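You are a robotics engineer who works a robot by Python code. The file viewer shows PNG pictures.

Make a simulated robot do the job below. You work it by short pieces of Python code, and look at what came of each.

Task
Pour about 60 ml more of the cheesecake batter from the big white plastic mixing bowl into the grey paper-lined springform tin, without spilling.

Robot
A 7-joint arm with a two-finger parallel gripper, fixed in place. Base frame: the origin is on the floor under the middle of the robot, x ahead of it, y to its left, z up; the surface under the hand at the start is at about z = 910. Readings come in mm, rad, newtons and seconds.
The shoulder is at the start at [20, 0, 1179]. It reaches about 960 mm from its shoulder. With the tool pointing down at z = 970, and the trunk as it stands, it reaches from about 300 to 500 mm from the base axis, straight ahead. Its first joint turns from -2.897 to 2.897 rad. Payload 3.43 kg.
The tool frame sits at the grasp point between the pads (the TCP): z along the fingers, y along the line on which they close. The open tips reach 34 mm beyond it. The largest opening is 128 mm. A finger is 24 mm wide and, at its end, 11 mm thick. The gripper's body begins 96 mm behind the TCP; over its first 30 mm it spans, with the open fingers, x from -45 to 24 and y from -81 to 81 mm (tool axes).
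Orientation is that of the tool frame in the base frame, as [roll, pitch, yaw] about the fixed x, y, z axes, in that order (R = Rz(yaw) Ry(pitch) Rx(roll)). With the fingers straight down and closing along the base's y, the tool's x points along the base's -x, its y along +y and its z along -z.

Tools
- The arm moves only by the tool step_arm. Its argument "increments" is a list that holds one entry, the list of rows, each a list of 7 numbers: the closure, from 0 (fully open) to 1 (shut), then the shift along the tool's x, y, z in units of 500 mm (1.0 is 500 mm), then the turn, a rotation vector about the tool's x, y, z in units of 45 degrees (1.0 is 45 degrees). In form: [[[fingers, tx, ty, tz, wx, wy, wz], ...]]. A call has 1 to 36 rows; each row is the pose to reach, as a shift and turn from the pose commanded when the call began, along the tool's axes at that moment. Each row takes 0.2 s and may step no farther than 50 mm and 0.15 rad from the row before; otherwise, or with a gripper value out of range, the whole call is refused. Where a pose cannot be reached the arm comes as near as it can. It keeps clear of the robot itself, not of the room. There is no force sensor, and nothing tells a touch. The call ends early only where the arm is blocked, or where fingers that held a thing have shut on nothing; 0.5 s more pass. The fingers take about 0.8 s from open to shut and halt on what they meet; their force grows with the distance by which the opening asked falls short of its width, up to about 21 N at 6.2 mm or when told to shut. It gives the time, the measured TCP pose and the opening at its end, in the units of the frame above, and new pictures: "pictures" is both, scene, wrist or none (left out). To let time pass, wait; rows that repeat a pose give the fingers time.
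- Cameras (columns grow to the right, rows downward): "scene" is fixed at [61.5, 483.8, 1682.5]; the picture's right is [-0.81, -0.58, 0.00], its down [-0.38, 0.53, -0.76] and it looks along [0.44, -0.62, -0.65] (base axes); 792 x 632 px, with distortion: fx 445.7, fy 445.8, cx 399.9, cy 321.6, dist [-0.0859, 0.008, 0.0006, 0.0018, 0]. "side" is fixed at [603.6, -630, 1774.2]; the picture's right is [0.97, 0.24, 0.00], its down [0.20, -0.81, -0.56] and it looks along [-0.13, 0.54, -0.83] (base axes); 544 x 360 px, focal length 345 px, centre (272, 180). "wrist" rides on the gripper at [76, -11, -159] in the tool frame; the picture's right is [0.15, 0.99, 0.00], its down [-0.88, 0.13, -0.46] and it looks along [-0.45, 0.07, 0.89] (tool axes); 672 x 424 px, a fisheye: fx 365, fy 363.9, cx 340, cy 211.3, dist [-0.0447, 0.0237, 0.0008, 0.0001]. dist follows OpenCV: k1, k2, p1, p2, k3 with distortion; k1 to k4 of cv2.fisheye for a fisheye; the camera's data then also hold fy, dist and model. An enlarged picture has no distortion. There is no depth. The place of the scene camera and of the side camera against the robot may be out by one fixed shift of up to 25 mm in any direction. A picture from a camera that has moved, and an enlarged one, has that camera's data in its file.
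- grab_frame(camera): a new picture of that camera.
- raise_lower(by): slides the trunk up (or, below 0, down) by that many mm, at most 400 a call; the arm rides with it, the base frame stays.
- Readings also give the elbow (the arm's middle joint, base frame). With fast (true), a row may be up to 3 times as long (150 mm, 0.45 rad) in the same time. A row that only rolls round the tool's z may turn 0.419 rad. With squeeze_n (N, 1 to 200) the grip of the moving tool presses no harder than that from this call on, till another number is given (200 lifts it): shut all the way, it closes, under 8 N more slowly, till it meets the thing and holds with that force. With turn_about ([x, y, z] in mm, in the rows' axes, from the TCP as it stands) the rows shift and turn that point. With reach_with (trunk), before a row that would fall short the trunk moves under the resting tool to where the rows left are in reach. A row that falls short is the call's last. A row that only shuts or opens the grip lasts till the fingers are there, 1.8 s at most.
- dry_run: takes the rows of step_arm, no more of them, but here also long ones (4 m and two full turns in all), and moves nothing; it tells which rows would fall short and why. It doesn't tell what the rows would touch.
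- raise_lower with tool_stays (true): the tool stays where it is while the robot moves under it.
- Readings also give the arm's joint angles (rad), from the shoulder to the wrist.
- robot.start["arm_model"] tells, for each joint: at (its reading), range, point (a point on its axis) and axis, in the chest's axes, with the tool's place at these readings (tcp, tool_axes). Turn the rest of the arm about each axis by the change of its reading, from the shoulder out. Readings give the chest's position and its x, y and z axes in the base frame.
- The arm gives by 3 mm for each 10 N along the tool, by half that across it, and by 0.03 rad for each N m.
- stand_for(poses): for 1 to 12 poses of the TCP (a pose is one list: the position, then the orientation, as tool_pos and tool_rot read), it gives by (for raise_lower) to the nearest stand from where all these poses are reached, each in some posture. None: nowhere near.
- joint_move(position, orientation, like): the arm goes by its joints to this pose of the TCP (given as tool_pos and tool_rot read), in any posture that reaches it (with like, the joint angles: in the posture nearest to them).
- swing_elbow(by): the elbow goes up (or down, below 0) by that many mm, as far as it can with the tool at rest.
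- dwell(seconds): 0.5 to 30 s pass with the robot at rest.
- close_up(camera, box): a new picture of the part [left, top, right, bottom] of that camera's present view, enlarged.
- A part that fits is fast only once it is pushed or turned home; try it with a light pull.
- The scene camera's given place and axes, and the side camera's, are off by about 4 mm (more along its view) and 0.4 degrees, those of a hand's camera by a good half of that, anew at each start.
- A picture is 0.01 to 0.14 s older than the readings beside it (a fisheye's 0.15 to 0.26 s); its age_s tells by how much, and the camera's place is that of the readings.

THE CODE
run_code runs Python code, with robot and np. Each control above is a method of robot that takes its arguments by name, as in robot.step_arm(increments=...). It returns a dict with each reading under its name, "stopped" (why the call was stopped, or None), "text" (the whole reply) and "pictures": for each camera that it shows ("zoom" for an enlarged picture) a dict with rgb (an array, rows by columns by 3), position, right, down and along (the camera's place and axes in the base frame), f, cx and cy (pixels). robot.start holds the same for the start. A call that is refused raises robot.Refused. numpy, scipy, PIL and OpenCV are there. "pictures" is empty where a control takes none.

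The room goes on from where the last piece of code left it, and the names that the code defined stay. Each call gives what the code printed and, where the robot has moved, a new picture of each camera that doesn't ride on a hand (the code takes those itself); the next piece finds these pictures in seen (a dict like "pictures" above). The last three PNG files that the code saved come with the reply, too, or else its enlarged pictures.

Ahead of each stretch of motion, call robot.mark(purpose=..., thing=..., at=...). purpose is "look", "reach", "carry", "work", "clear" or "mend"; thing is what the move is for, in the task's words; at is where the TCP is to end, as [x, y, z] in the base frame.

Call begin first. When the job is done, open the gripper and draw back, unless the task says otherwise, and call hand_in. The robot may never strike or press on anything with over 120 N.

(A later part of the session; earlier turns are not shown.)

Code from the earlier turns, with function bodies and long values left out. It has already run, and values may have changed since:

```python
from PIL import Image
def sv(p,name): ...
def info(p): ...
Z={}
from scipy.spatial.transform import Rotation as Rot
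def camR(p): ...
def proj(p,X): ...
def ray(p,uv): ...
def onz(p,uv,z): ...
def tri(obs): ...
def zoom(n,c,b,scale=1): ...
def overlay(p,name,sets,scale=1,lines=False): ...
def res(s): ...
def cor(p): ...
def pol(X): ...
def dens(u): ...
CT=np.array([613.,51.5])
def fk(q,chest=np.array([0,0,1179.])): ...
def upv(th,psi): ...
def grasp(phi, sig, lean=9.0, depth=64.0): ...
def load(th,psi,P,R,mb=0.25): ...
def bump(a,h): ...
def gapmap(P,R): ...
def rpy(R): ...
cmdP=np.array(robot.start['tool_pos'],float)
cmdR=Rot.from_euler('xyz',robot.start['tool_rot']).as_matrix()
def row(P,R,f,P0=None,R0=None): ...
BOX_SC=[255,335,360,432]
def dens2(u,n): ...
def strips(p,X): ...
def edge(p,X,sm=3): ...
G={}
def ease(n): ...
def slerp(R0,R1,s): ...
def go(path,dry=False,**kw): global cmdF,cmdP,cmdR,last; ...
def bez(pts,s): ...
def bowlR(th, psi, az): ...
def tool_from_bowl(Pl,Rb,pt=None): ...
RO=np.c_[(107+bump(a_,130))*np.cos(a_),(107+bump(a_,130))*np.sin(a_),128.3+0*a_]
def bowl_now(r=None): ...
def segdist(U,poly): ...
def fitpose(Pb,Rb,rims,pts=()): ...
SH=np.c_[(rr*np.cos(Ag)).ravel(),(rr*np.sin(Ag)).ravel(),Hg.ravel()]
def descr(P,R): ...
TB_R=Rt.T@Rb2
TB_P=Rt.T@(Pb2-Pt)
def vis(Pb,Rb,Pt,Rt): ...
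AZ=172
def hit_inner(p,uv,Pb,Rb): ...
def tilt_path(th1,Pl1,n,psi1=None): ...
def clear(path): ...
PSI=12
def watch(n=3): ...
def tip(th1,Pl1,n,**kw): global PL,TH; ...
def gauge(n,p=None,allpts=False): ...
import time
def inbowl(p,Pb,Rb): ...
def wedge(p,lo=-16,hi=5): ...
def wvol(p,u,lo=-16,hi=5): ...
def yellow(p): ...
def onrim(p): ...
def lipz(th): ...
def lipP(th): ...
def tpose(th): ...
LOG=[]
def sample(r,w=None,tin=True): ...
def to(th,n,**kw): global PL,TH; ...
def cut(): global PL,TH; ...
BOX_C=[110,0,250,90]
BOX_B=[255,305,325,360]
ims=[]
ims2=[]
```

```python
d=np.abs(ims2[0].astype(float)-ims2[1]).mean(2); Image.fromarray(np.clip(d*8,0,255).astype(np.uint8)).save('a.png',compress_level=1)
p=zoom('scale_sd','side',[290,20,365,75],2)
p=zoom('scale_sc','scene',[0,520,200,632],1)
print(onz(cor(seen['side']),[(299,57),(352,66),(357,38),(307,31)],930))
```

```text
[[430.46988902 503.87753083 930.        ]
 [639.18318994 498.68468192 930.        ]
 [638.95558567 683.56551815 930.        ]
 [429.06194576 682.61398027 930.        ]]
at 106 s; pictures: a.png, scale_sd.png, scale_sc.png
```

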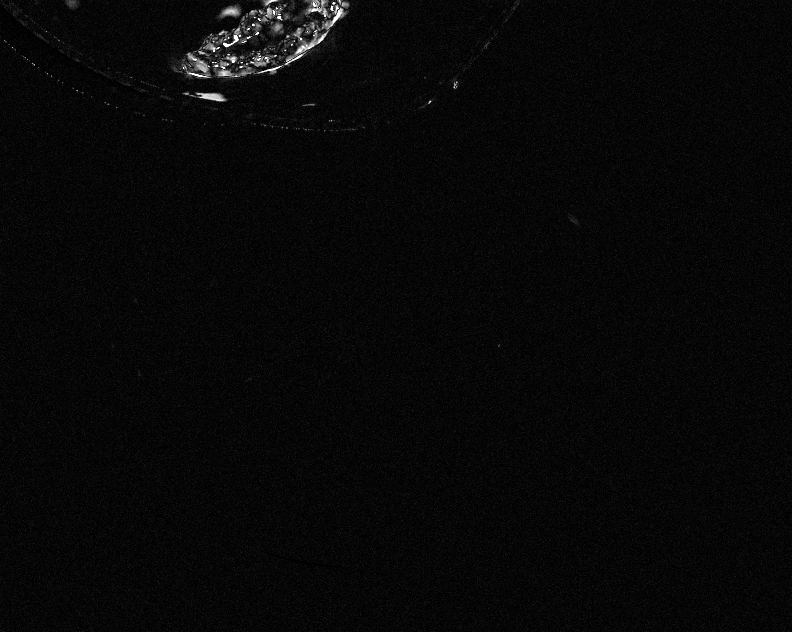

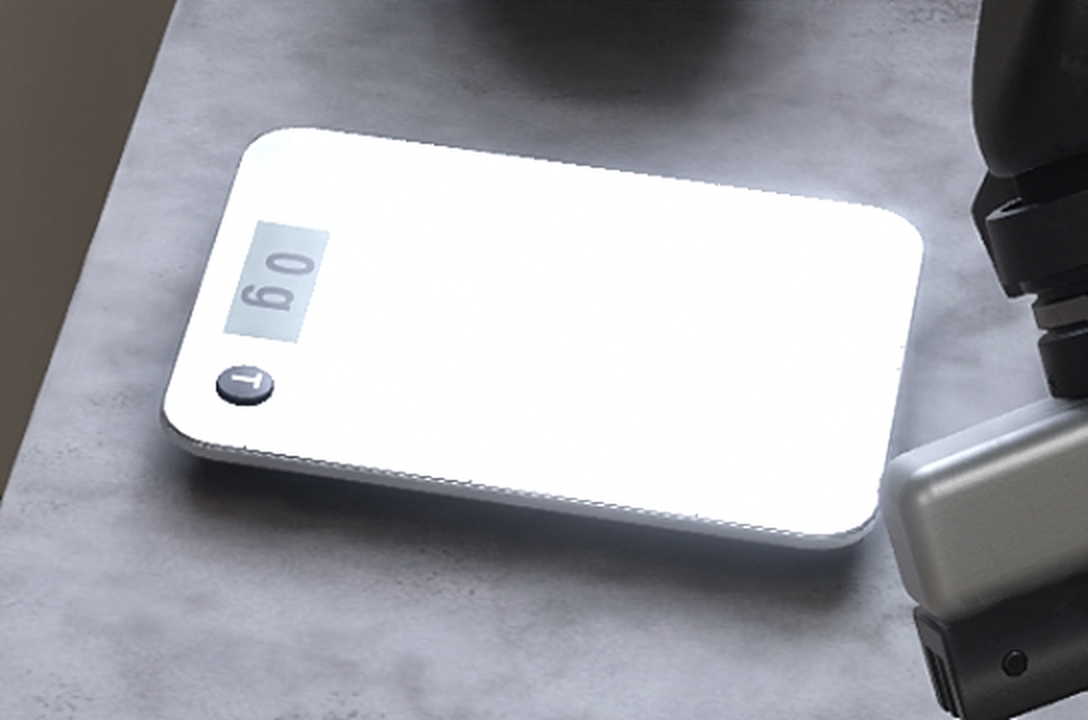

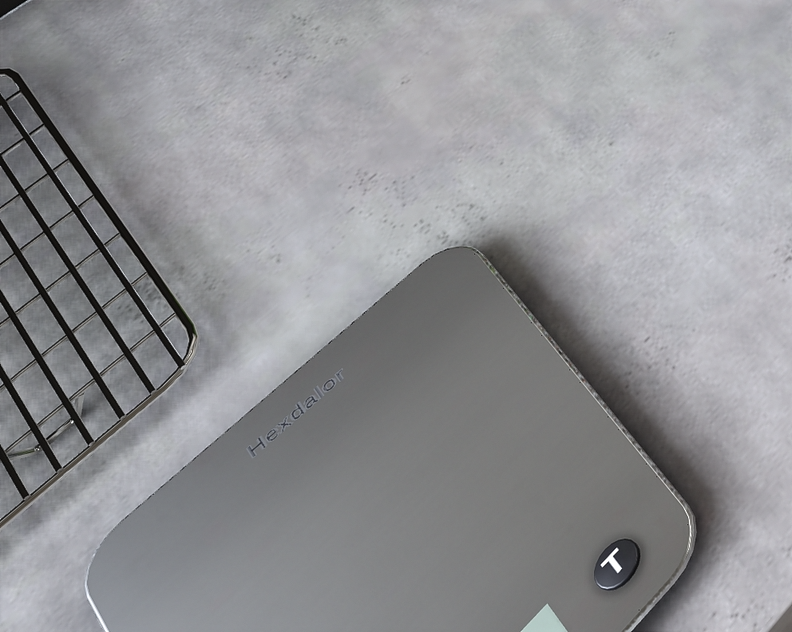

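```python
ssd=cor(Z['scale_sd']);ssc=cor(Z['scale_sc'])
print('T',tri([(ssd,np.array((244,381))/2-.25),(ssc,(615,562))]),'disp',tri([(ssd,np.array((298,343))/2-.25),(ssc,(547,604))]))
for z in(928,932):
    print(onz(ssd,np.array([(165,410),(210,443),(810,535),(880,500),(924,245),(870,206),(310,127),(240,160),(258,221),(329,231),(298,343),(223,333)])/2,z).round(0).tolist())
    print(onz(ssc,[(425,262),(485,255),(690,505),(685,570),(100,545)],z).round(0).tolist())
for yaw in(160,220,260,280,290,300,320):
    Rb_=Rot.from_euler('z',yaw,degrees=True).as_matrix();P,R=tool_from_bowl(np.array([566,580,931.]),Rb_,np.zeros(3));w=P-251*R[:,2]
    print(yaw,P.round(),w.round(),np.linalg.norm(w-[20,0,1179]).round())
```

```text
T (array([443. , 554.2, 933.5]), [0.2, 0.2]) disp (array([454.8, 579.5, 931.1]), [0.3, 0.3])
[[421.0, 542.0, 928.0], [438.0, 529.0, 928.0], [620.0, 529.0, 928.0], [638.0, 550.0, 928.0], [638.0, 681.0, 928.0], [619.0, 698.0, 928.0], [438.0, 698.0, 928.0], [419.0, 674.0, 928.0], [431.0, 643.0, 928.0], [454.0, 644.0, 928.0], [455.0, 584.0, 928.0], [431.0, 584.0, 928.0]]
[[638.0, 543.0, 928.0], [616.0, 524.0, 928.0], [438.0, 524.0, 928.0], [419.0, 539.0, 928.0], [636.0, 683.0, 928.0]]
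[[422.0, 536.0, 932.0], [438.0, 523.0, 932.0], [620.0, 523.0, 932.0], [638.0, 545.0, 932.0], [638.0, 675.0, 932.0], [619.0, 692.0, 932.0], [439.0, 691.0, 932.0], [420.0, 668.0, 932.0], [432.0, 637.0, 932.0], [454.0, 638.0, 932.0], [455.0, 578.0, 932.0], [432.0, 578.0, 932.0]]
[[635.0, 543.0, 932.0], [614.0, 524.0, 932.0], [436.0, 524.0, 932.0], [417.0, 538.0, 932.0], [633.0, 682.0, 932.0]]
160 [ 659.  604. 1030.] [ 686.  693. 1263.] 965.0
220 [ 592.  672. 1030.] [ 528.  740. 1263.] 902.0
260 [ 526.  667. 1030.] [ 434.  678. 1263.] 799.0
280 [ 499.  648. 1030.] [ 408.  627. 1263.] 742.0
290 [ 488.  636. 1030.] [ 402.  599. 1263.] 715.0
300 [ 480.  621. 1030.] [ 401.  570. 1263.] 691.0
320 [ 471.  589. 1030.] [ 415.  515. 1263.] 654.0
at 106 s; pictures: none, as the robot has not moved
```

```python
PUD0=list(ims)+[Z['w1']['rgb']]
Rb_c=cmdR@TB_R; Pb_c=cmdP+cmdR@TB_P
CM=np.array([0,0,60.]); c0=Pb_c+Rb_c@CM
SC=np.array([562,602,931.]); YAW_S=318
def trip(s):
    th=39*(1-np.clip(s/0.8,0,1))**1.3; az=AZ+(YAW_S+PSI-AZ)*s
    Rb_=bowlR(th,PSI,az); c=bez([c0,[520,90,1110],[560,400,1100],SC+CM+[0,0,25]],s)
    return tool_from_bowl(c,Rb_,CM)+(1.0,)
path=[trip(s) for s in ease(36)]
prev=(cmdP,cmdR)
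for (P,R,f),c in zip(path,clear(path)):
    w=P-251*R[:,2];X=(SH@TB_R.T+TB_P)@R.T+P
    print(P.round(),(P+R@TB_P).round(),np.linalg.norm(w-[20,0,1179]).round(),X[:,2].min().round(),c,np.linalg.norm(P-prev[0]).round(),np.linalg.norm(Rot.from_matrix(R@prev[1].T).as_rotvec()).round(3));prev=(P,R)
print(go(path,dry=True))
```

```text
[ 751.   56. 1174.] [ 739.   21. 1041.] 658.0 1007.0 1007 1.0 0.006
[ 748.   58. 1174.] [ 736.   22. 1042.] 655.0 1007.0 1007 4.0 0.017
[ 743.   61. 1174.] [ 731.   25. 1042.] 650.0 1008.0 1008 6.0 0.028
[ 736.   66. 1174.] [ 723.   30. 1042.] 644.0 1009.0 1009 8.0 0.039
[ 728.   72. 1175.] [ 714.   36. 1042.] 636.0 1010.0 1010 11.0 0.049
[ 718.   80. 1175.] [ 703.   43. 1043.] 628.0 1011.0 1011 13.0 0.06
[ 707.   91. 1174.] [ 692.   52. 1043.] 619.0 1013.0 1013 15.0 0.069
[ 695.  104. 1174.] [ 679.   63. 1043.] 610.0 1014.0 1014 18.0 0.078
[ 682.  119. 1174.] [ 665.   76. 1043.] 602.0 1016.0 1016 20.0 0.087
[ 668.  136. 1173.] [ 651.   91. 1044.] 595.0 1018.0 1018 22.0 0.095
[ 654.  157. 1171.] [ 638.  108. 1043.] 589.0 1019.0 1019 25.0 0.102
[ 640.  180. 1169.] [ 624.  127. 1043.] 585.0 1021.0 1021 27.0 0.108
[ 625.  205. 1167.] [ 612.  148. 1042.] 583.0 1022.0 1022 29.0 0.113
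[ 611.  231. 1164.] [ 600.  170. 1041.] 582.0 1023.0 1023 31.0 0.118
[ 596.  260. 1161.] [ 590.  194. 1040.] 583.0 1023.0 1026 32.0 0.121
[ 582.  289. 1157.] [ 580.  219. 1038.] 586.0 1024.0 1045 33.0 0.124
[ 568.  319. 1152.] [ 573.  246. 1036.] 590.0 1023.0 1081 33.0 0.125
[ 554.  349. 1147.] [ 567.  273. 1033.] 595.0 1022.0 None 33.0 0.126
[ 542.  379. 1141.] [ 562.  301. 1029.] 602.0 1021.0 None 33.0 0.125
[ 530.  407. 1135.] [ 559.  328. 1026.] 609.0 1019.0 None 32.0 0.124
[ 519.  435. 1128.] [ 557.  356. 1021.] 616.0 1016.0 None 30.0 0.121
[ 509.  460. 1121.] [ 556.  384. 1016.] 623.0 1013.0 None 28.0 0.118
[ 500.  484. 1114.] [ 556.  411. 1011.] 630.0 1009.0 None 26.0 0.114
[ 492.  505. 1106.] [ 557.  437. 1006.] 636.0 1005.0 None 24.0 0.109
[ 486.  524. 1099.] [ 558.  462. 1000.] 642.0 1000.0 None 22.0 0.103
[ 481.  541. 1093.] [559. 485. 994.] 646.0 994.0 None 19.0 0.095
[ 477.  556. 1087.] [559. 507. 988.] 650.0 988.0 None 16.0 0.089
[ 474.  569. 1082.] [560. 527. 983.] 655.0 983.0 None 15.0 0.081
[ 472.  580. 1076.] [561. 545. 977.] 659.0 977.0 None 13.0 0.073
[ 470.  590. 1071.] [561. 560. 972.] 663.0 972.0 None 11.0 0.065
[ 469.  598. 1066.] [561. 573. 967.] 666.0 967.0 None 9.0 0.056
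[ 468.  604. 1062.] [562. 583. 963.] 670.0 963.0 None 7.0 0.046
[ 468.  608. 1059.] [562. 592. 960.] 672.0 960.0 None 6.0 0.036
[ 467.  612. 1057.] [562. 597. 958.] 674.0 958.0 None 4.0 0.026
[ 467.  614. 1056.] [562. 601. 956.] 675.0 956.0 None 2.0 0.016
[ 467.  614. 1055.] [562. 602. 956.] 676.0 956.0 None 1.0 0.005
every row is in reach
at 110 s; pictures: scene, side
```

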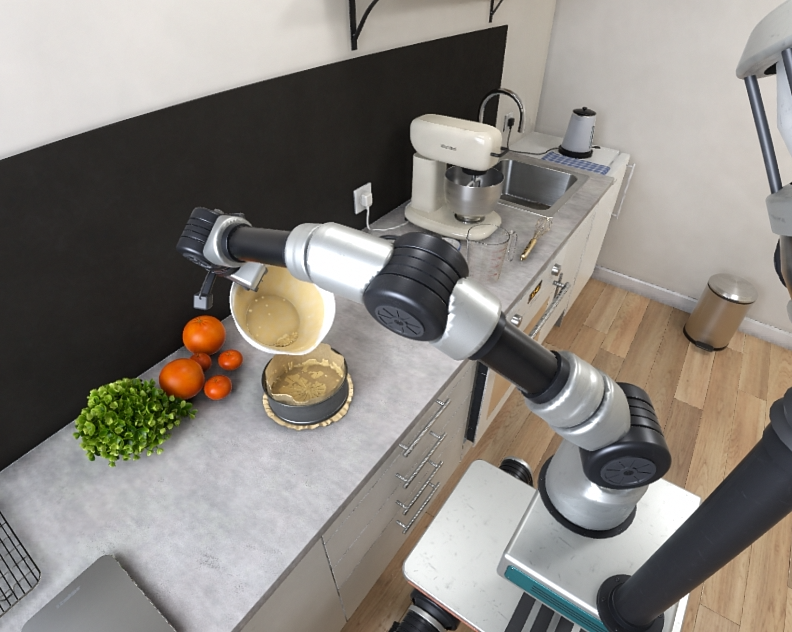

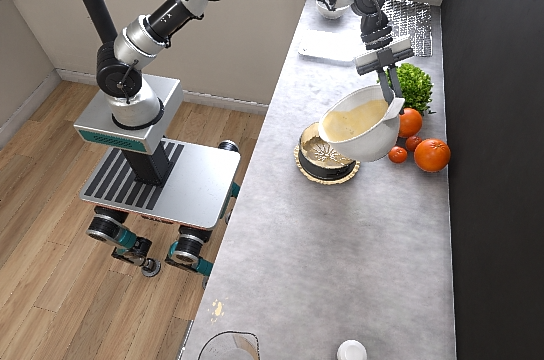

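```python
Ps,Rs=tool_from_bowl(SC,Rot.from_euler('z',YAW_S,degrees=True).as_matrix(),np.zeros(3))
robot.mark(purpose='mend',thing='big white plastic mixing bowl, to weigh the batter',at=[float(v) for v in Ps])
r=go(path,pictures='wrist'); print(r['joint angles'])
Pb,Rb=bowl_now(); ring=RO@Rb.T+Pb
W6=r['pictures']['wrist']; overlay(W6,'w1.png',[(ring,'red')],2)
p=zoom('b','side',[270,0,380,80]); overlay(cor(p),'b.png',[(ring,'red'),(SH[:90]@Rb.T+Pb,'blue')],2)
p=zoom('a','scene',[0,470,200,632]); overlay(cor(p),'a.png',[(ring,'red')],1)
```

```text
t 119.3 stop None pos [467.9, 613.1, 1056.5] err [ 0.9 -1.4  1.4] [-0.12  0.16 -0.24] gap 7.0
[-0.791, 1.014, 0.389, 0.853, -0.428, 0.956, -0.436]
at 122 s; pictures: scene, side, w1.png, b.png, a.png
```

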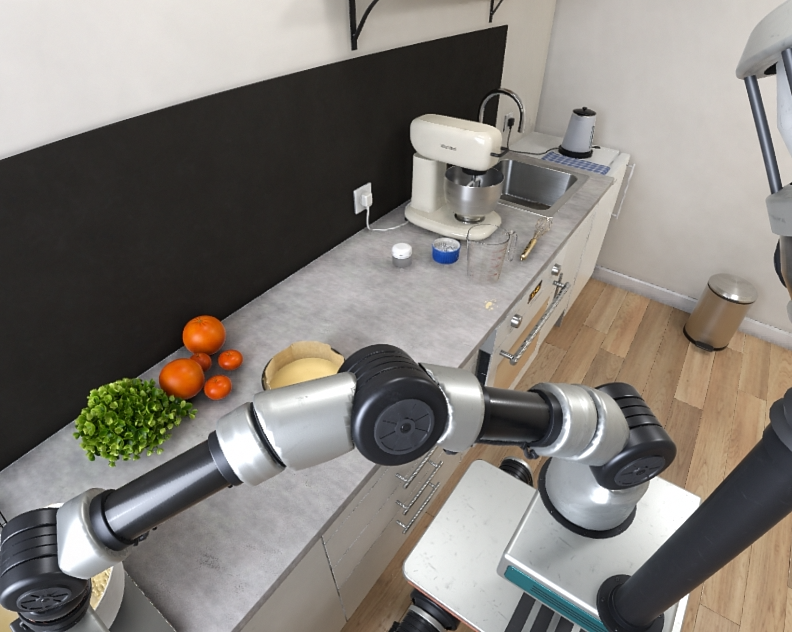

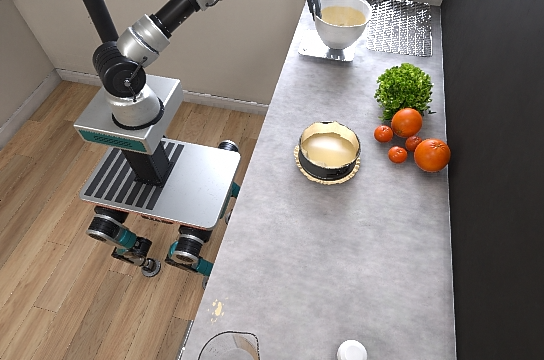

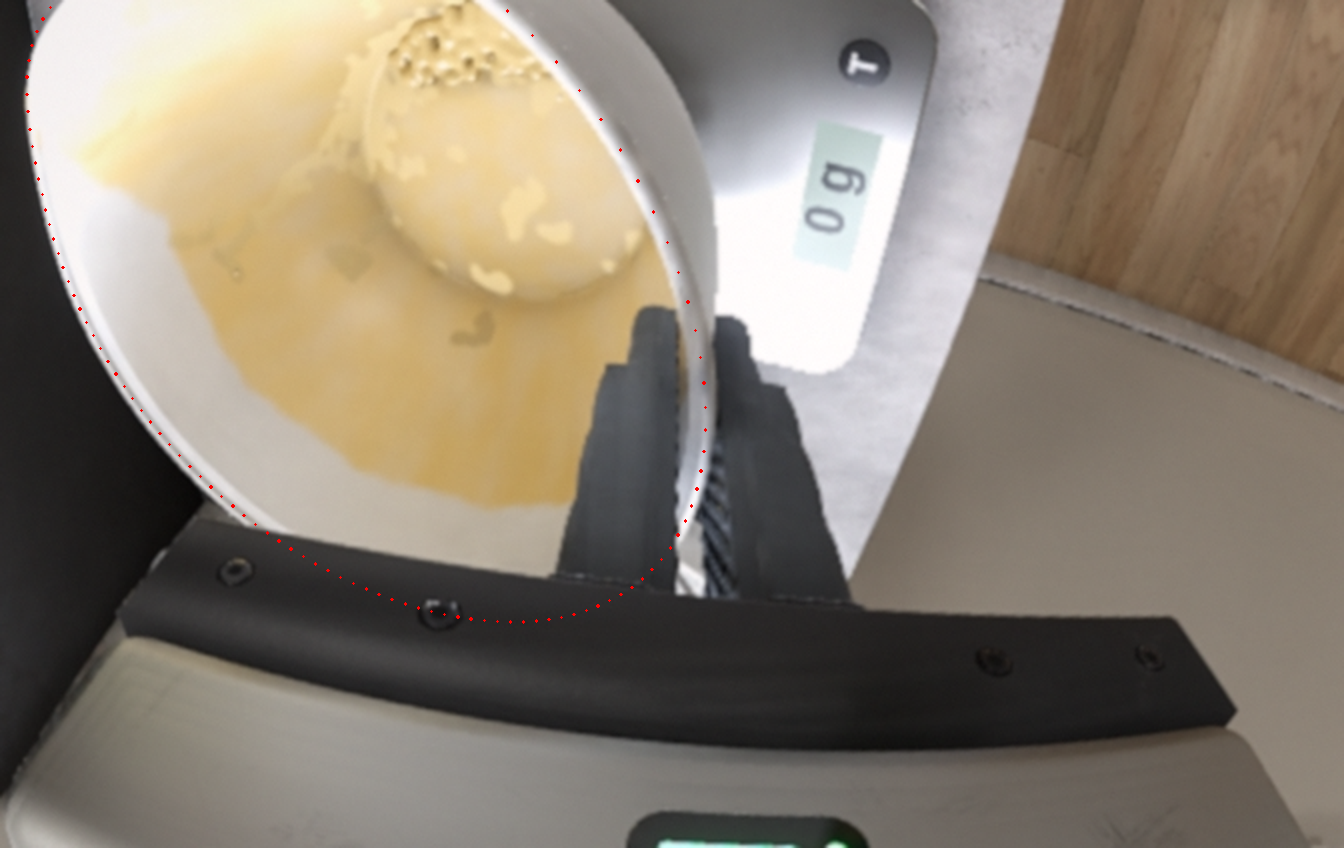

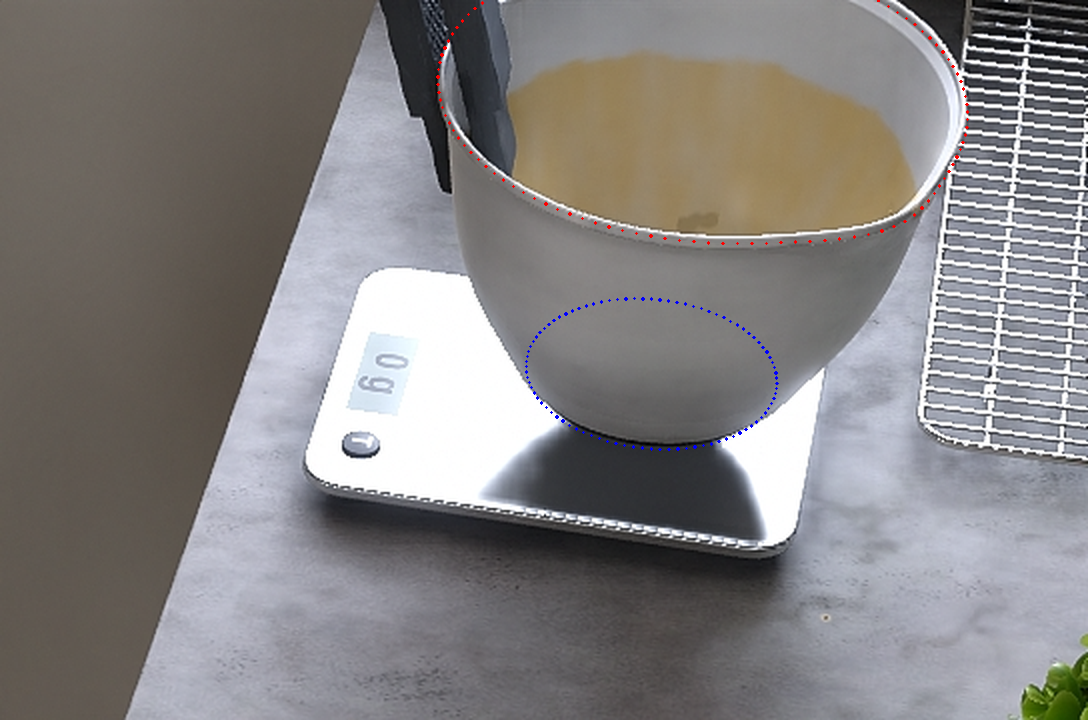

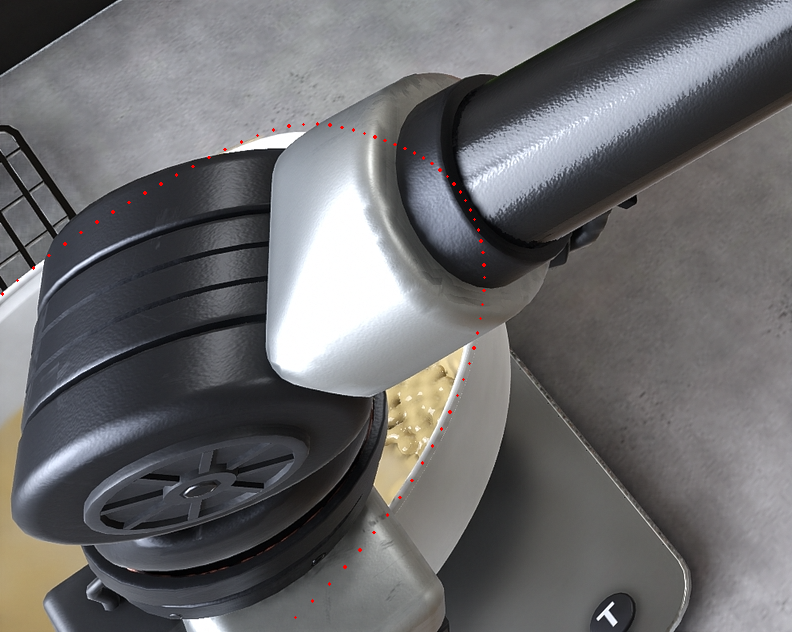

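```python
print(gauge('sd',allpts=True),gauge('sc',allpts=True))
sv(G['sd']['last'],'a.png')
w=robot.grab_frame(camera='wrist')['pictures']['wrist']; sv(w,'w1.png')
p=zoom('w2','wrist',[170,0,330,150],1)
```

```text
(0.93, 0.13) (0.15, 0.93)
at 125 s; pictures: a.png, w1.png, w2.png
```

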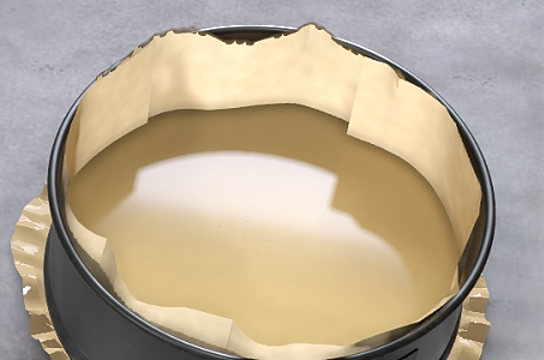

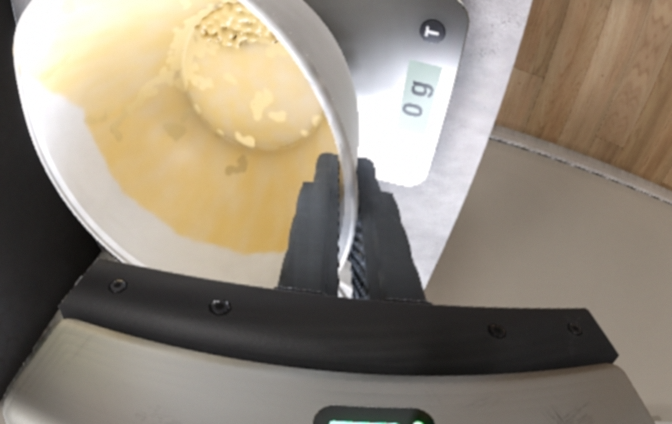

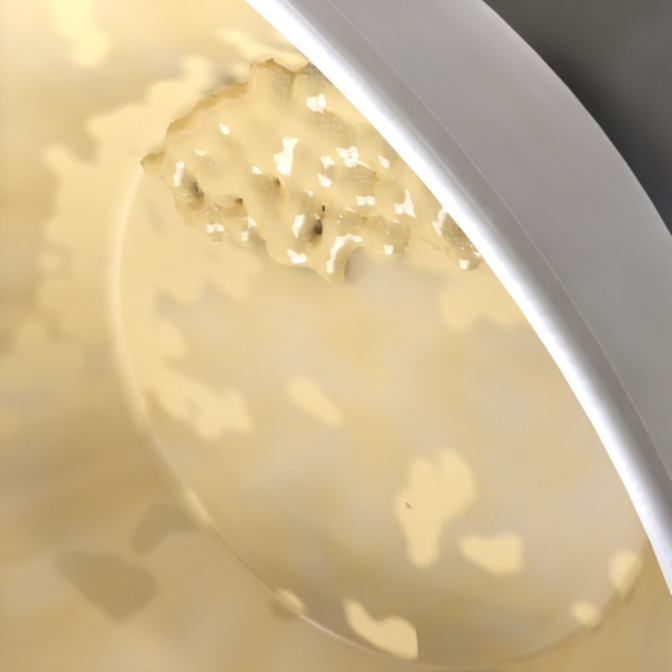

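```python
print(G['sc']['z'].round(1)); print(G['sd']['z'].round(1))
TIN1={n:G[n]['last'] for n in G}
P1=cmdP.copy(); Pd=Ps+[0,0,-2.5]
path=[(P1+(Pd-P1)*s,Rs,1.0) for s in ease(7)]
r=go(path,pictures='wrist'); wa=r['pictures']['wrist']
r=go([(Pd,Rs,0.8)],pictures='wrist'); wb=r['pictures']['wrist']
r=robot.dwell(seconds=1.5); wc=robot.grab_frame(camera='wrist')['pictures']['wrist']
Image.fromarray(np.hstack([wa['rgb'],wb['rgb'],wc['rgb']])).save('a.png',compress_level=1)
```

```text
[ 0.4  0.4  0.4  0.4  0.4  0.3  0.3  0.3  0.3  0.3  0.3  0.3  0.2  0.2  0.2  0.2  0.2  0.2  0.2  0.2  0.2  0.2  0.2  0.1  0.1  0.1  0.1  0.1  0.1  0.1  0.1  0.1  0.1  0.1  0.1  0.1  0.1  0.1  0.1
  0.1  0.2  0.2  0.2  0.2  0.2  0.1  0.1  0.1  0.1  0.1  0.1  0.1  0.1  0.1  0.1  0.1  0.1  0.1  0.1  0.1  0.1  0.1  0.1  0.1  0.1  0.1  0.1  0.1  0.1  0.1  0.1  0.1  0.1  0.1  0.1  0.1  0.1  0.1
  0.1  0.1  0.   0.   0.   0.   0.   0.   0.   0.   0.1  0.1  0.1  0.1  0.1  0.1  0.1  0.1  0.1  0.1  0.   0.   0.   0.   0.   0.   0.   0.   0.   0.1  0.1  0.1  0.1  0.1  0.1  0.1  0.1  0.1  0.1
  0.1  0.1  0.1  0.1  0.1  0.1  0.1  0.1  0.2  0.2  0.2  0.2  0.2  0.2  0.2  0.2  0.2  0.2  0.2  0.2  0.2  0.2  0.2  0.2  0.2  0.2  0.2  0.2  0.2  0.2 -2.3 -2.3 -2.3 -2.3 -2.3 -2.3 -0.1 -0.1  4.4
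  6.5  6.5  6.5  6.5]
[ 3.1  3.   3.   3.   3.   2.9  2.9  2.9  2.8  2.8  2.8  2.7  2.7  2.7  2.6  2.6  2.6  2.6  2.6  2.6  2.6  2.6  2.6 -1.  -1.  -1.  -0.9 -0.9 -0.9 -0.8 -0.8 -0.8 -0.8 -0.8 -0.8 -0.7 -0.7 -0.7 -0.7
 -0.7 -0.7 -0.7 -0.7 -0.7 -0.7 -0.6 -0.6 -0.5 -0.5 -0.5 -0.4 -0.4 -0.4 -0.4 -0.3 -0.3 -0.3 -0.2 -0.2 -0.1 -0.1 -0.   0.1  0.1  0.2  0.3  0.4  0.5  0.5  0.6  0.6  0.6  0.6  0.7  0.7  0.7  0.8  0.8
  0.9  0.9  1.   1.   1.1  1.1  1.2  1.2  1.2  2.8  2.8  2.7  2.7  2.7  2.6  2.6  2.6  2.6  2.6  2.6  2.5  2.5  2.5  2.5  2.5  2.5  2.5  2.5  2.5  2.6  2.6  2.6  2.6  2.6  2.7  2.7  2.7  2.7  2.7
  2.7  2.7]
t 126.7 stop None pos [467.8, 614.7, 1028.6] err [0.8 0.2 1. ] [ 0.17 -0.05 -0.13] gap 7.0
t 127.7 stop None pos [467.9, 614.0, 1026.8] err [ 0.9 -0.5 -0.8] [ 0.05 -0.06 -0.02] gap 26.0
at 129 s; pictures: scene, side
```

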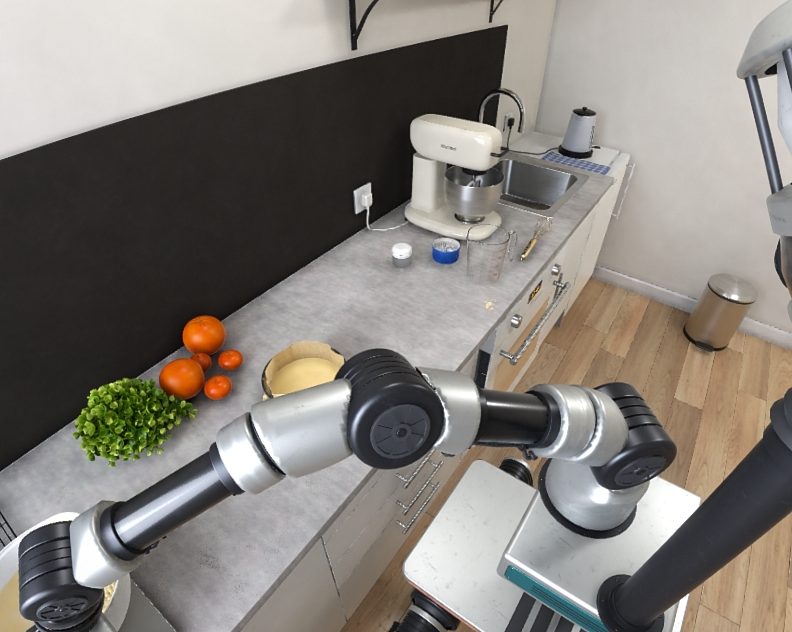

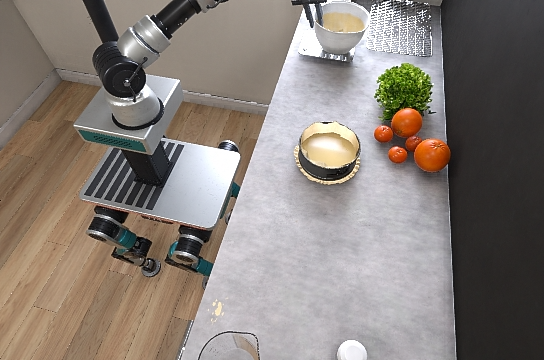

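```python
Image.fromarray(np.hstack([wa['rgb'],wb['rgb'],wc['rgb']])).save('weigh0.png',compress_level=1)
w=robot.grab_frame(camera='wrist')['pictures']['wrist']; overlay(w,'weigh1.png',[],2)
```

```text
at 129 s; pictures: weigh1.png
```

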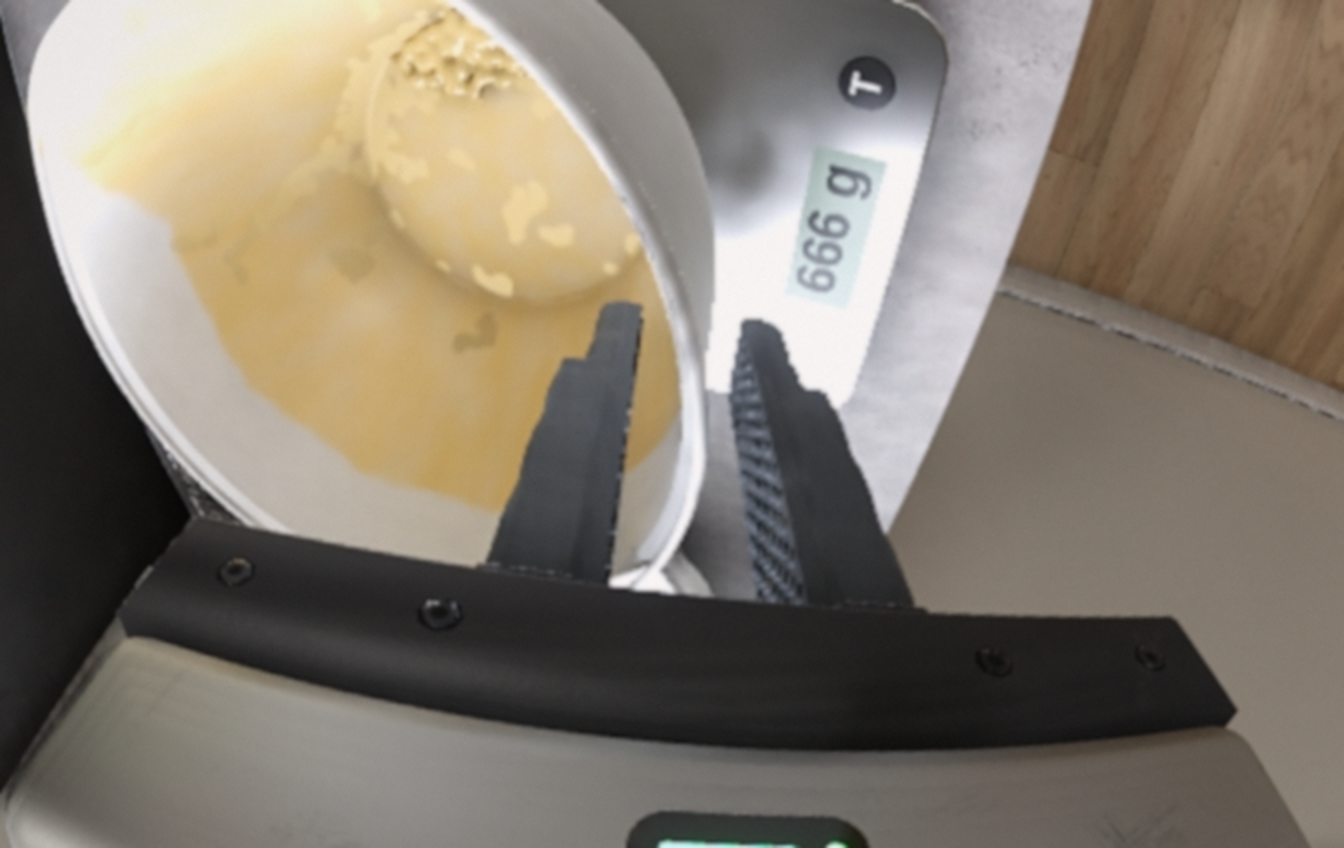

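```python
r=robot.dwell(seconds=6); print(r['t'])
w=robot.grab_frame(camera='wrist')['pictures']['wrist']; overlay(w,'weigh1.png',[],2)
p=zoom('w2','wrist',[380,60,460,165],1)
p=zoom('w3','wrist',[170,0,330,150],1)
```

```text
135.4
at 135 s; pictures: scene, side, weigh1.png, w2.png, w3.png
```

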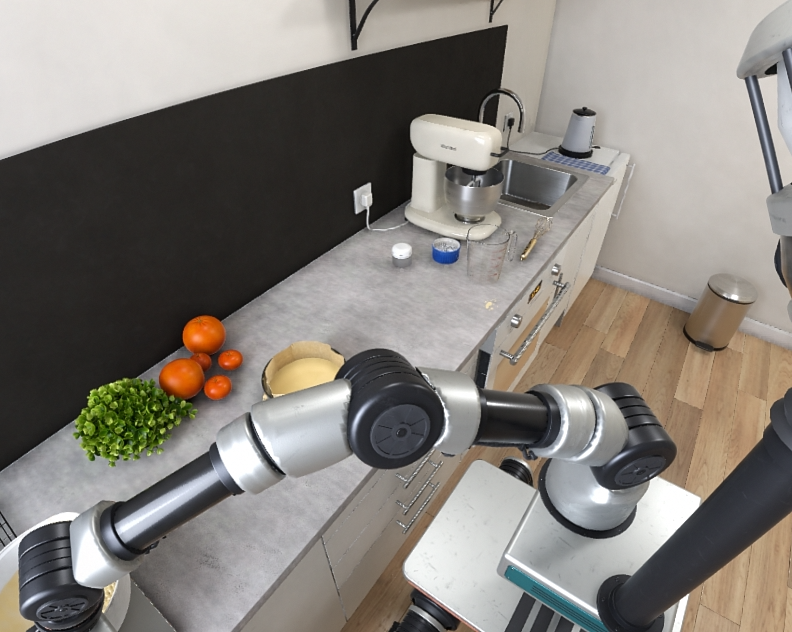

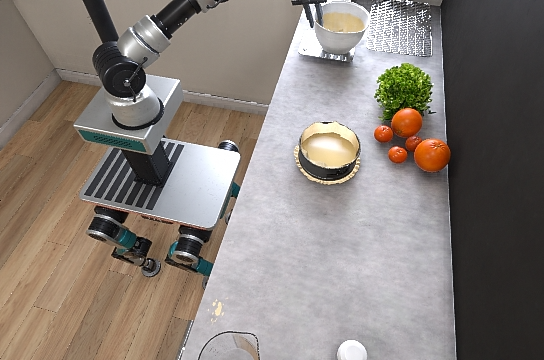

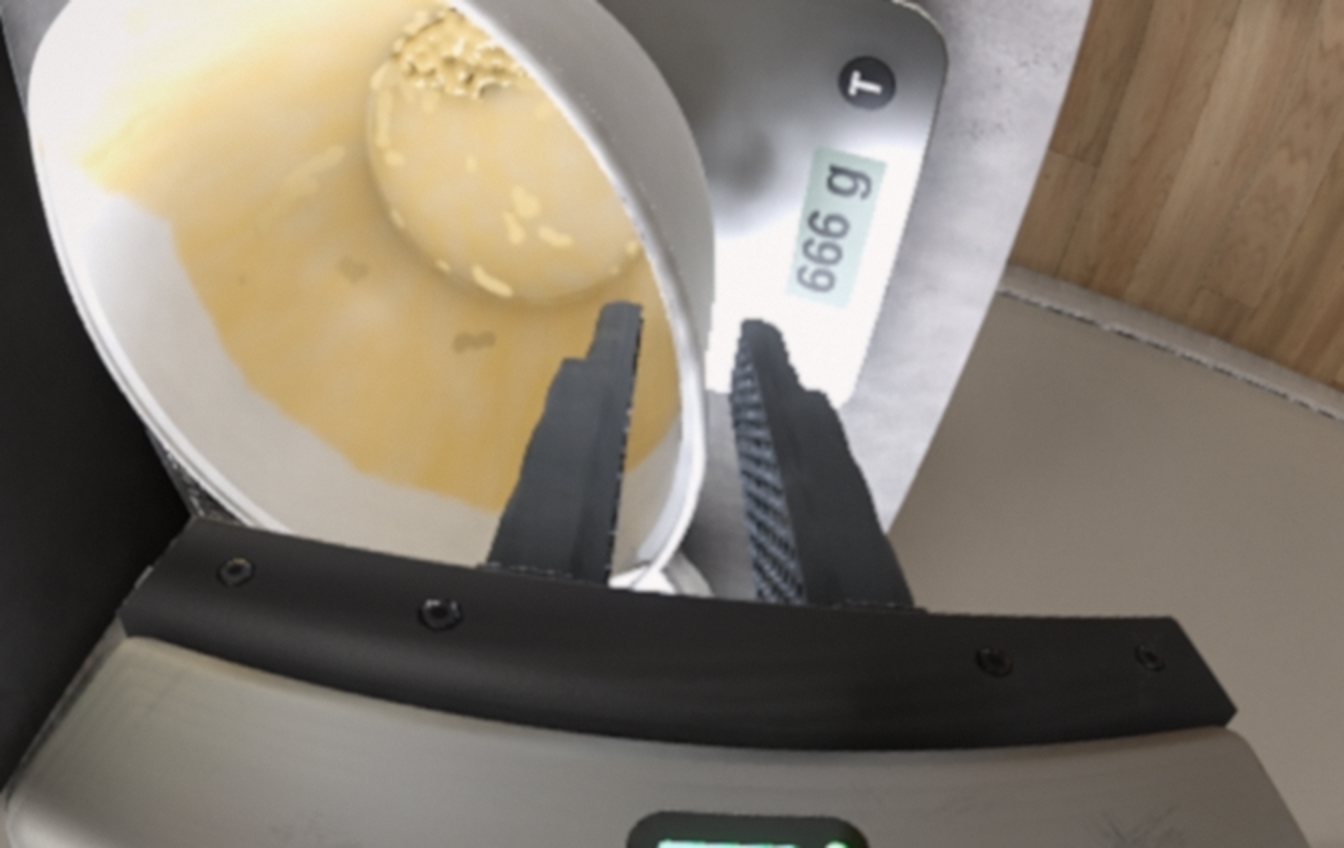

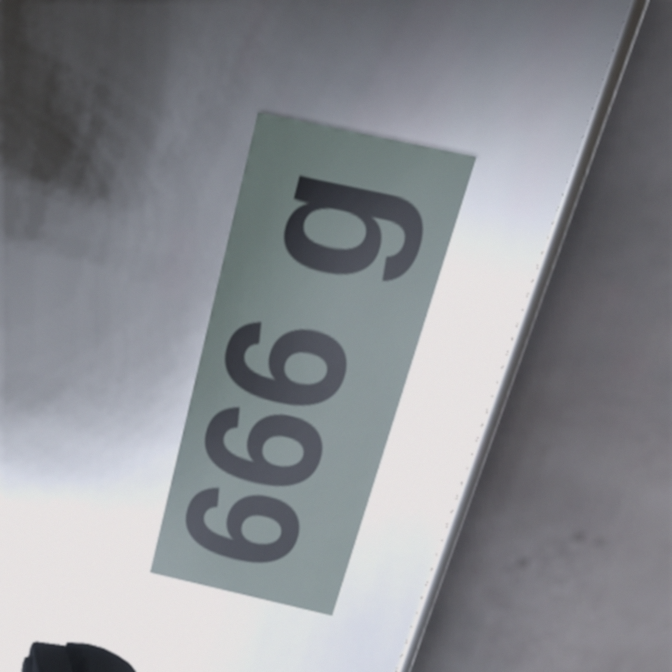

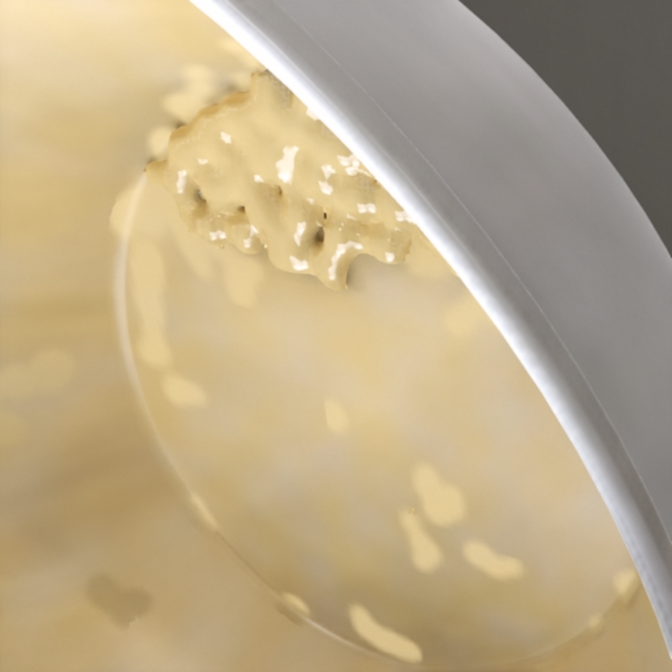

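```python
AZ=292;PSI=6
uf=np.array([np.cos(np.radians(AZ)),np.sin(np.radians(AZ)),0])
LIP=np.array([113.,3,129.])
def lipP(th): return np.r_[CT,np.interp(th,[30,35,41,46.5,50.5,55,62,70,80,95],[1096,1082,1069,1056,1050,1043,1034,1026,1020,1016])]+uf*np.interp(th,[50,65],[25,5])
for th in(36,50,60,70,80,90):
    P,R,f=tpose(th);w=P-251*R[:,2];Rb_=R@TB_R;Pb_=P+R@TB_P
    lq={36:[60,6,14],50:[62,6,16],60:[80,8,45],70:[88,9,68],80:[100,4,105],90:[104,2,115]}[th]
    com=(0.49*np.array(lq)+0.176*np.array([-5,0,55]))/0.666
    print(th,P.round(),w.round(),np.linalg.norm(w-[20,0,1179]).round(),'cam',(P+R@[76,-11,-159]).round(),clear([(P,R,f)]),(R.T@np.cross(Pb_+Rb_@com-P,[0,0,-6.53])/1000).round(2))
def scale_to_tin(s,th1=36):
    P,R,f=tpose(th1); c1=P+R@TB_P+R@TB_R@CM; c0=SC+CM+[0,0,-2.5]
    k=np.clip((s-0.1)/0.9,0,1); k=k*k*(2-k)
    Rb_=bowlR(th1*k,PSI,YAW_S+PSI+(AZ-YAW_S-PSI)*k)
    return tool_from_bowl(bez([c0,c0+[0,-5,90],c1+[-10,200,25],c1],s),Rb_,CM)+(1.0,)
path=[scale_to_tin(s) for s in ease(28)]
def show(path,prev=None):
    prev=(cmdP,cmdR) if prev is None else prev
    for (P,R,f),c in zip(path,clear(path)):
        w=P-251*R[:,2];X=(SH@TB_R.T+TB_P)@R.T+P
        print(P.round(),(P+R@TB_P).round(),np.linalg.norm(w-[20,0,1179]).round(),X[:,2].min().round(),c,np.linalg.norm(P-prev[0]).round(),np.linalg.norm(Rot.from_matrix(R@prev[1].T).as_rotvec()).round(3));prev=(P,R)
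show(path)
print(go(path+[tpose(t) for t in(45,55,65,75,85,92)],dry=True))
```

```text
36 [ 522.  178. 1171.] [ 485.   20. 1363.] 501.0 cam [ 463.   29. 1245.] [1010] [-0.38  0.03  0.3 ]
50 [ 532.  153. 1182.] [ 511.  -45. 1336.] 518.0 cam [ 479.   -9. 1226.] [1011] [-0.18  0.11  0.27]
60 [ 537.  142. 1192.] [ 525.  -78. 1313.] 528.0 cam [ 485.  -26. 1212.] [1017] [-0.14  0.09  0.3 ]
70 [ 545.  122. 1201.] [ 540. -115. 1285.] 543.0 cam [ 494.  -48. 1197.] [1022] [-0.07  0.08  0.3 ]
80 [ 557.   92. 1209.] [ 556. -155. 1254.] 563.0 cam [ 505.  -74. 1181.] [1019] [-0.05  0.03  0.29]
90 [ 569.   61. 1214.] [ 570. -190. 1219.] 584.0 cam [ 515.  -99. 1164.] [1016] [0.07 0.06 0.24]
[ 467.  614. 1028.] [562. 602. 929.] 672.0 929.0 None 1.0 0.0
[ 467.  614. 1031.] [562. 602. 932.] 672.0 932.0 None 3.0 0.0
[ 467.  613. 1035.] [562. 601. 936.] 672.0 936.0 None 4.0 0.0
[ 467.  612. 1041.] [562. 600. 941.] 671.0 941.0 None 6.0 0.0
[ 467.  609. 1047.] [562. 597. 948.] 670.0 948.0 None 7.0 0.0
[ 467.  605. 1055.] [562. 592. 956.] 668.0 956.0 None 9.0 0.0
[ 468.  598. 1064.] [562. 585. 965.] 664.0 964.0 None 11.0 0.004
[ 468.  589. 1074.] [562. 576. 974.] 659.0 973.0 None 13.0 0.011
[ 470.  577. 1084.] [562. 564. 983.] 653.0 981.0 None 16.0 0.019
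[ 471.  562. 1095.] [562. 549. 992.] 645.0 989.0 None 18.0 0.028
[ 473.  544. 1106.] [ 561.  530. 1001.] 635.0 997.0 None 21.0 0.037
[ 476.  523. 1117.] [ 561.  509. 1009.] 624.0 1003.0 None 24.0 0.046
[ 479.  499. 1127.] [ 560.  485. 1017.] 612.0 1009.0 None 26.0 0.053
[ 483.  473. 1137.] [ 560.  459. 1024.] 599.0 1013.0 None 28.0 0.06
[ 487.  445. 1146.] [ 560.  432. 1030.] 585.0 1016.0 None 30.0 0.064
[ 491.  415. 1153.] [ 560.  403. 1034.] 571.0 1019.0 None 31.0 0.066
[ 495.  385. 1160.] [ 560.  375. 1038.] 558.0 1020.0 None 31.0 0.066
[ 500.  354. 1165.] [ 560.  346. 1041.] 546.0 1020.0 None 31.0 0.064
[ 504.  324. 1169.] [ 561.  319. 1043.] 535.0 1020.0 None 30.0 0.061
[ 508.  296. 1171.] [ 562.  293. 1045.] 525.0 1019.0 1107 29.0 0.056
[ 511.  270. 1173.] [ 563.  270. 1045.] 518.0 1018.0 1075 26.0 0.05
[ 514.  247. 1173.] [ 564.  248. 1045.] 512.0 1016.0 1047 24.0 0.043
[ 516.  226. 1173.] [ 565.  230. 1044.] 508.0 1015.0 1033 21.0 0.036
[ 518.  209. 1173.] [ 566.  214. 1044.] 505.0 1013.0 1022 17.0 0.029
[ 520.  196. 1172.] [ 567.  202. 1043.] 503.0 1012.0 1016 13.0 0.022
[ 521.  186. 1172.] [ 568.  194. 1042.] 502.0 1010.0 1012 10.0 0.015
[ 522.  180. 1171.] [ 568.  188. 1042.] 501.0 1010.0 1010 6.0 0.009
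[ 522.  178. 1171.] [ 568.  186. 1042.] 501.0 1009.0 1010 2.0 0.003
every row is in reach
at 135 s; pictures: scene, side
```

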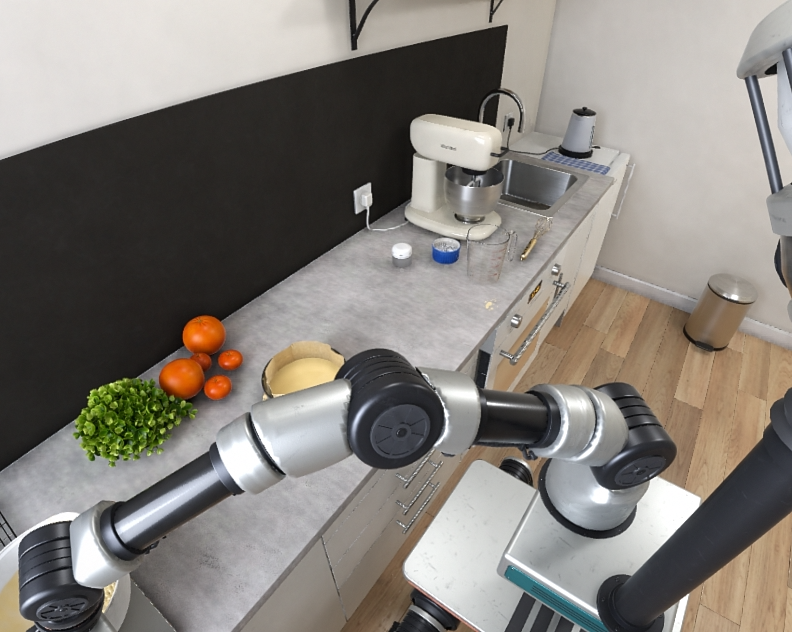

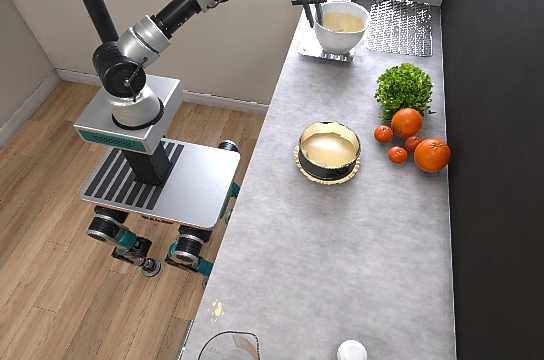

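```python
AZ=279; uf=np.array([np.cos(np.radians(AZ)),np.sin(np.radians(AZ)),0])
path=[scale_to_tin(s) for s in ease(28)]
print(clear(path)); tx=go(path+[tpose(t) for t in(45,55,65,75,85,92)],dry=True); print(tx); assert 'every row' in tx
robot.mark(purpose='carry',thing='big white plastic mixing bowl',at=[float(v) for v in path[-1][0]])
r=go([(Pd,Rs,1.0)])
assert 4<r['finger_gap']<12
r=go(path,pictures='wrist'); TH=36; PL=lipP(TH); print(r['joint angles'])
Pb,Rb=bowl_now(); ring=RO@Rb.T+Pb
W7=r['pictures']['wrist']; overlay(W7,'w7.png',[(ring,'red')],2)
p=zoom('b7','side',[265,40,395,195]); overlay(cor(p),'b7.png',[(ring,'red')],2)
```

```text
[None, None, None, None, None, None, None, None, None, None, None, None, None, None, None, None, None, None, None, 1106, 1076, 1049, 1033, 1022, 1016, 1012, 1010, 1010]
every row is in reach
t 135.9 stop None pos [467.9, 614.2, 1026.8] err [ 0.9 -0.3 -0.8] [ 0.04  0.27 -0.09] gap 7.5
t 142.2 stop None pos [553.6, 193.5, 1171.5] err [ 0.8 -2.2  0.2] [-0.1   0.02  0.11] gap 7.5
[0.524, 0.41, 0.789, 1.789, 0.443, 0.672, -0.798]
at 144 s; pictures: scene, side, w7.png, b7.png
```

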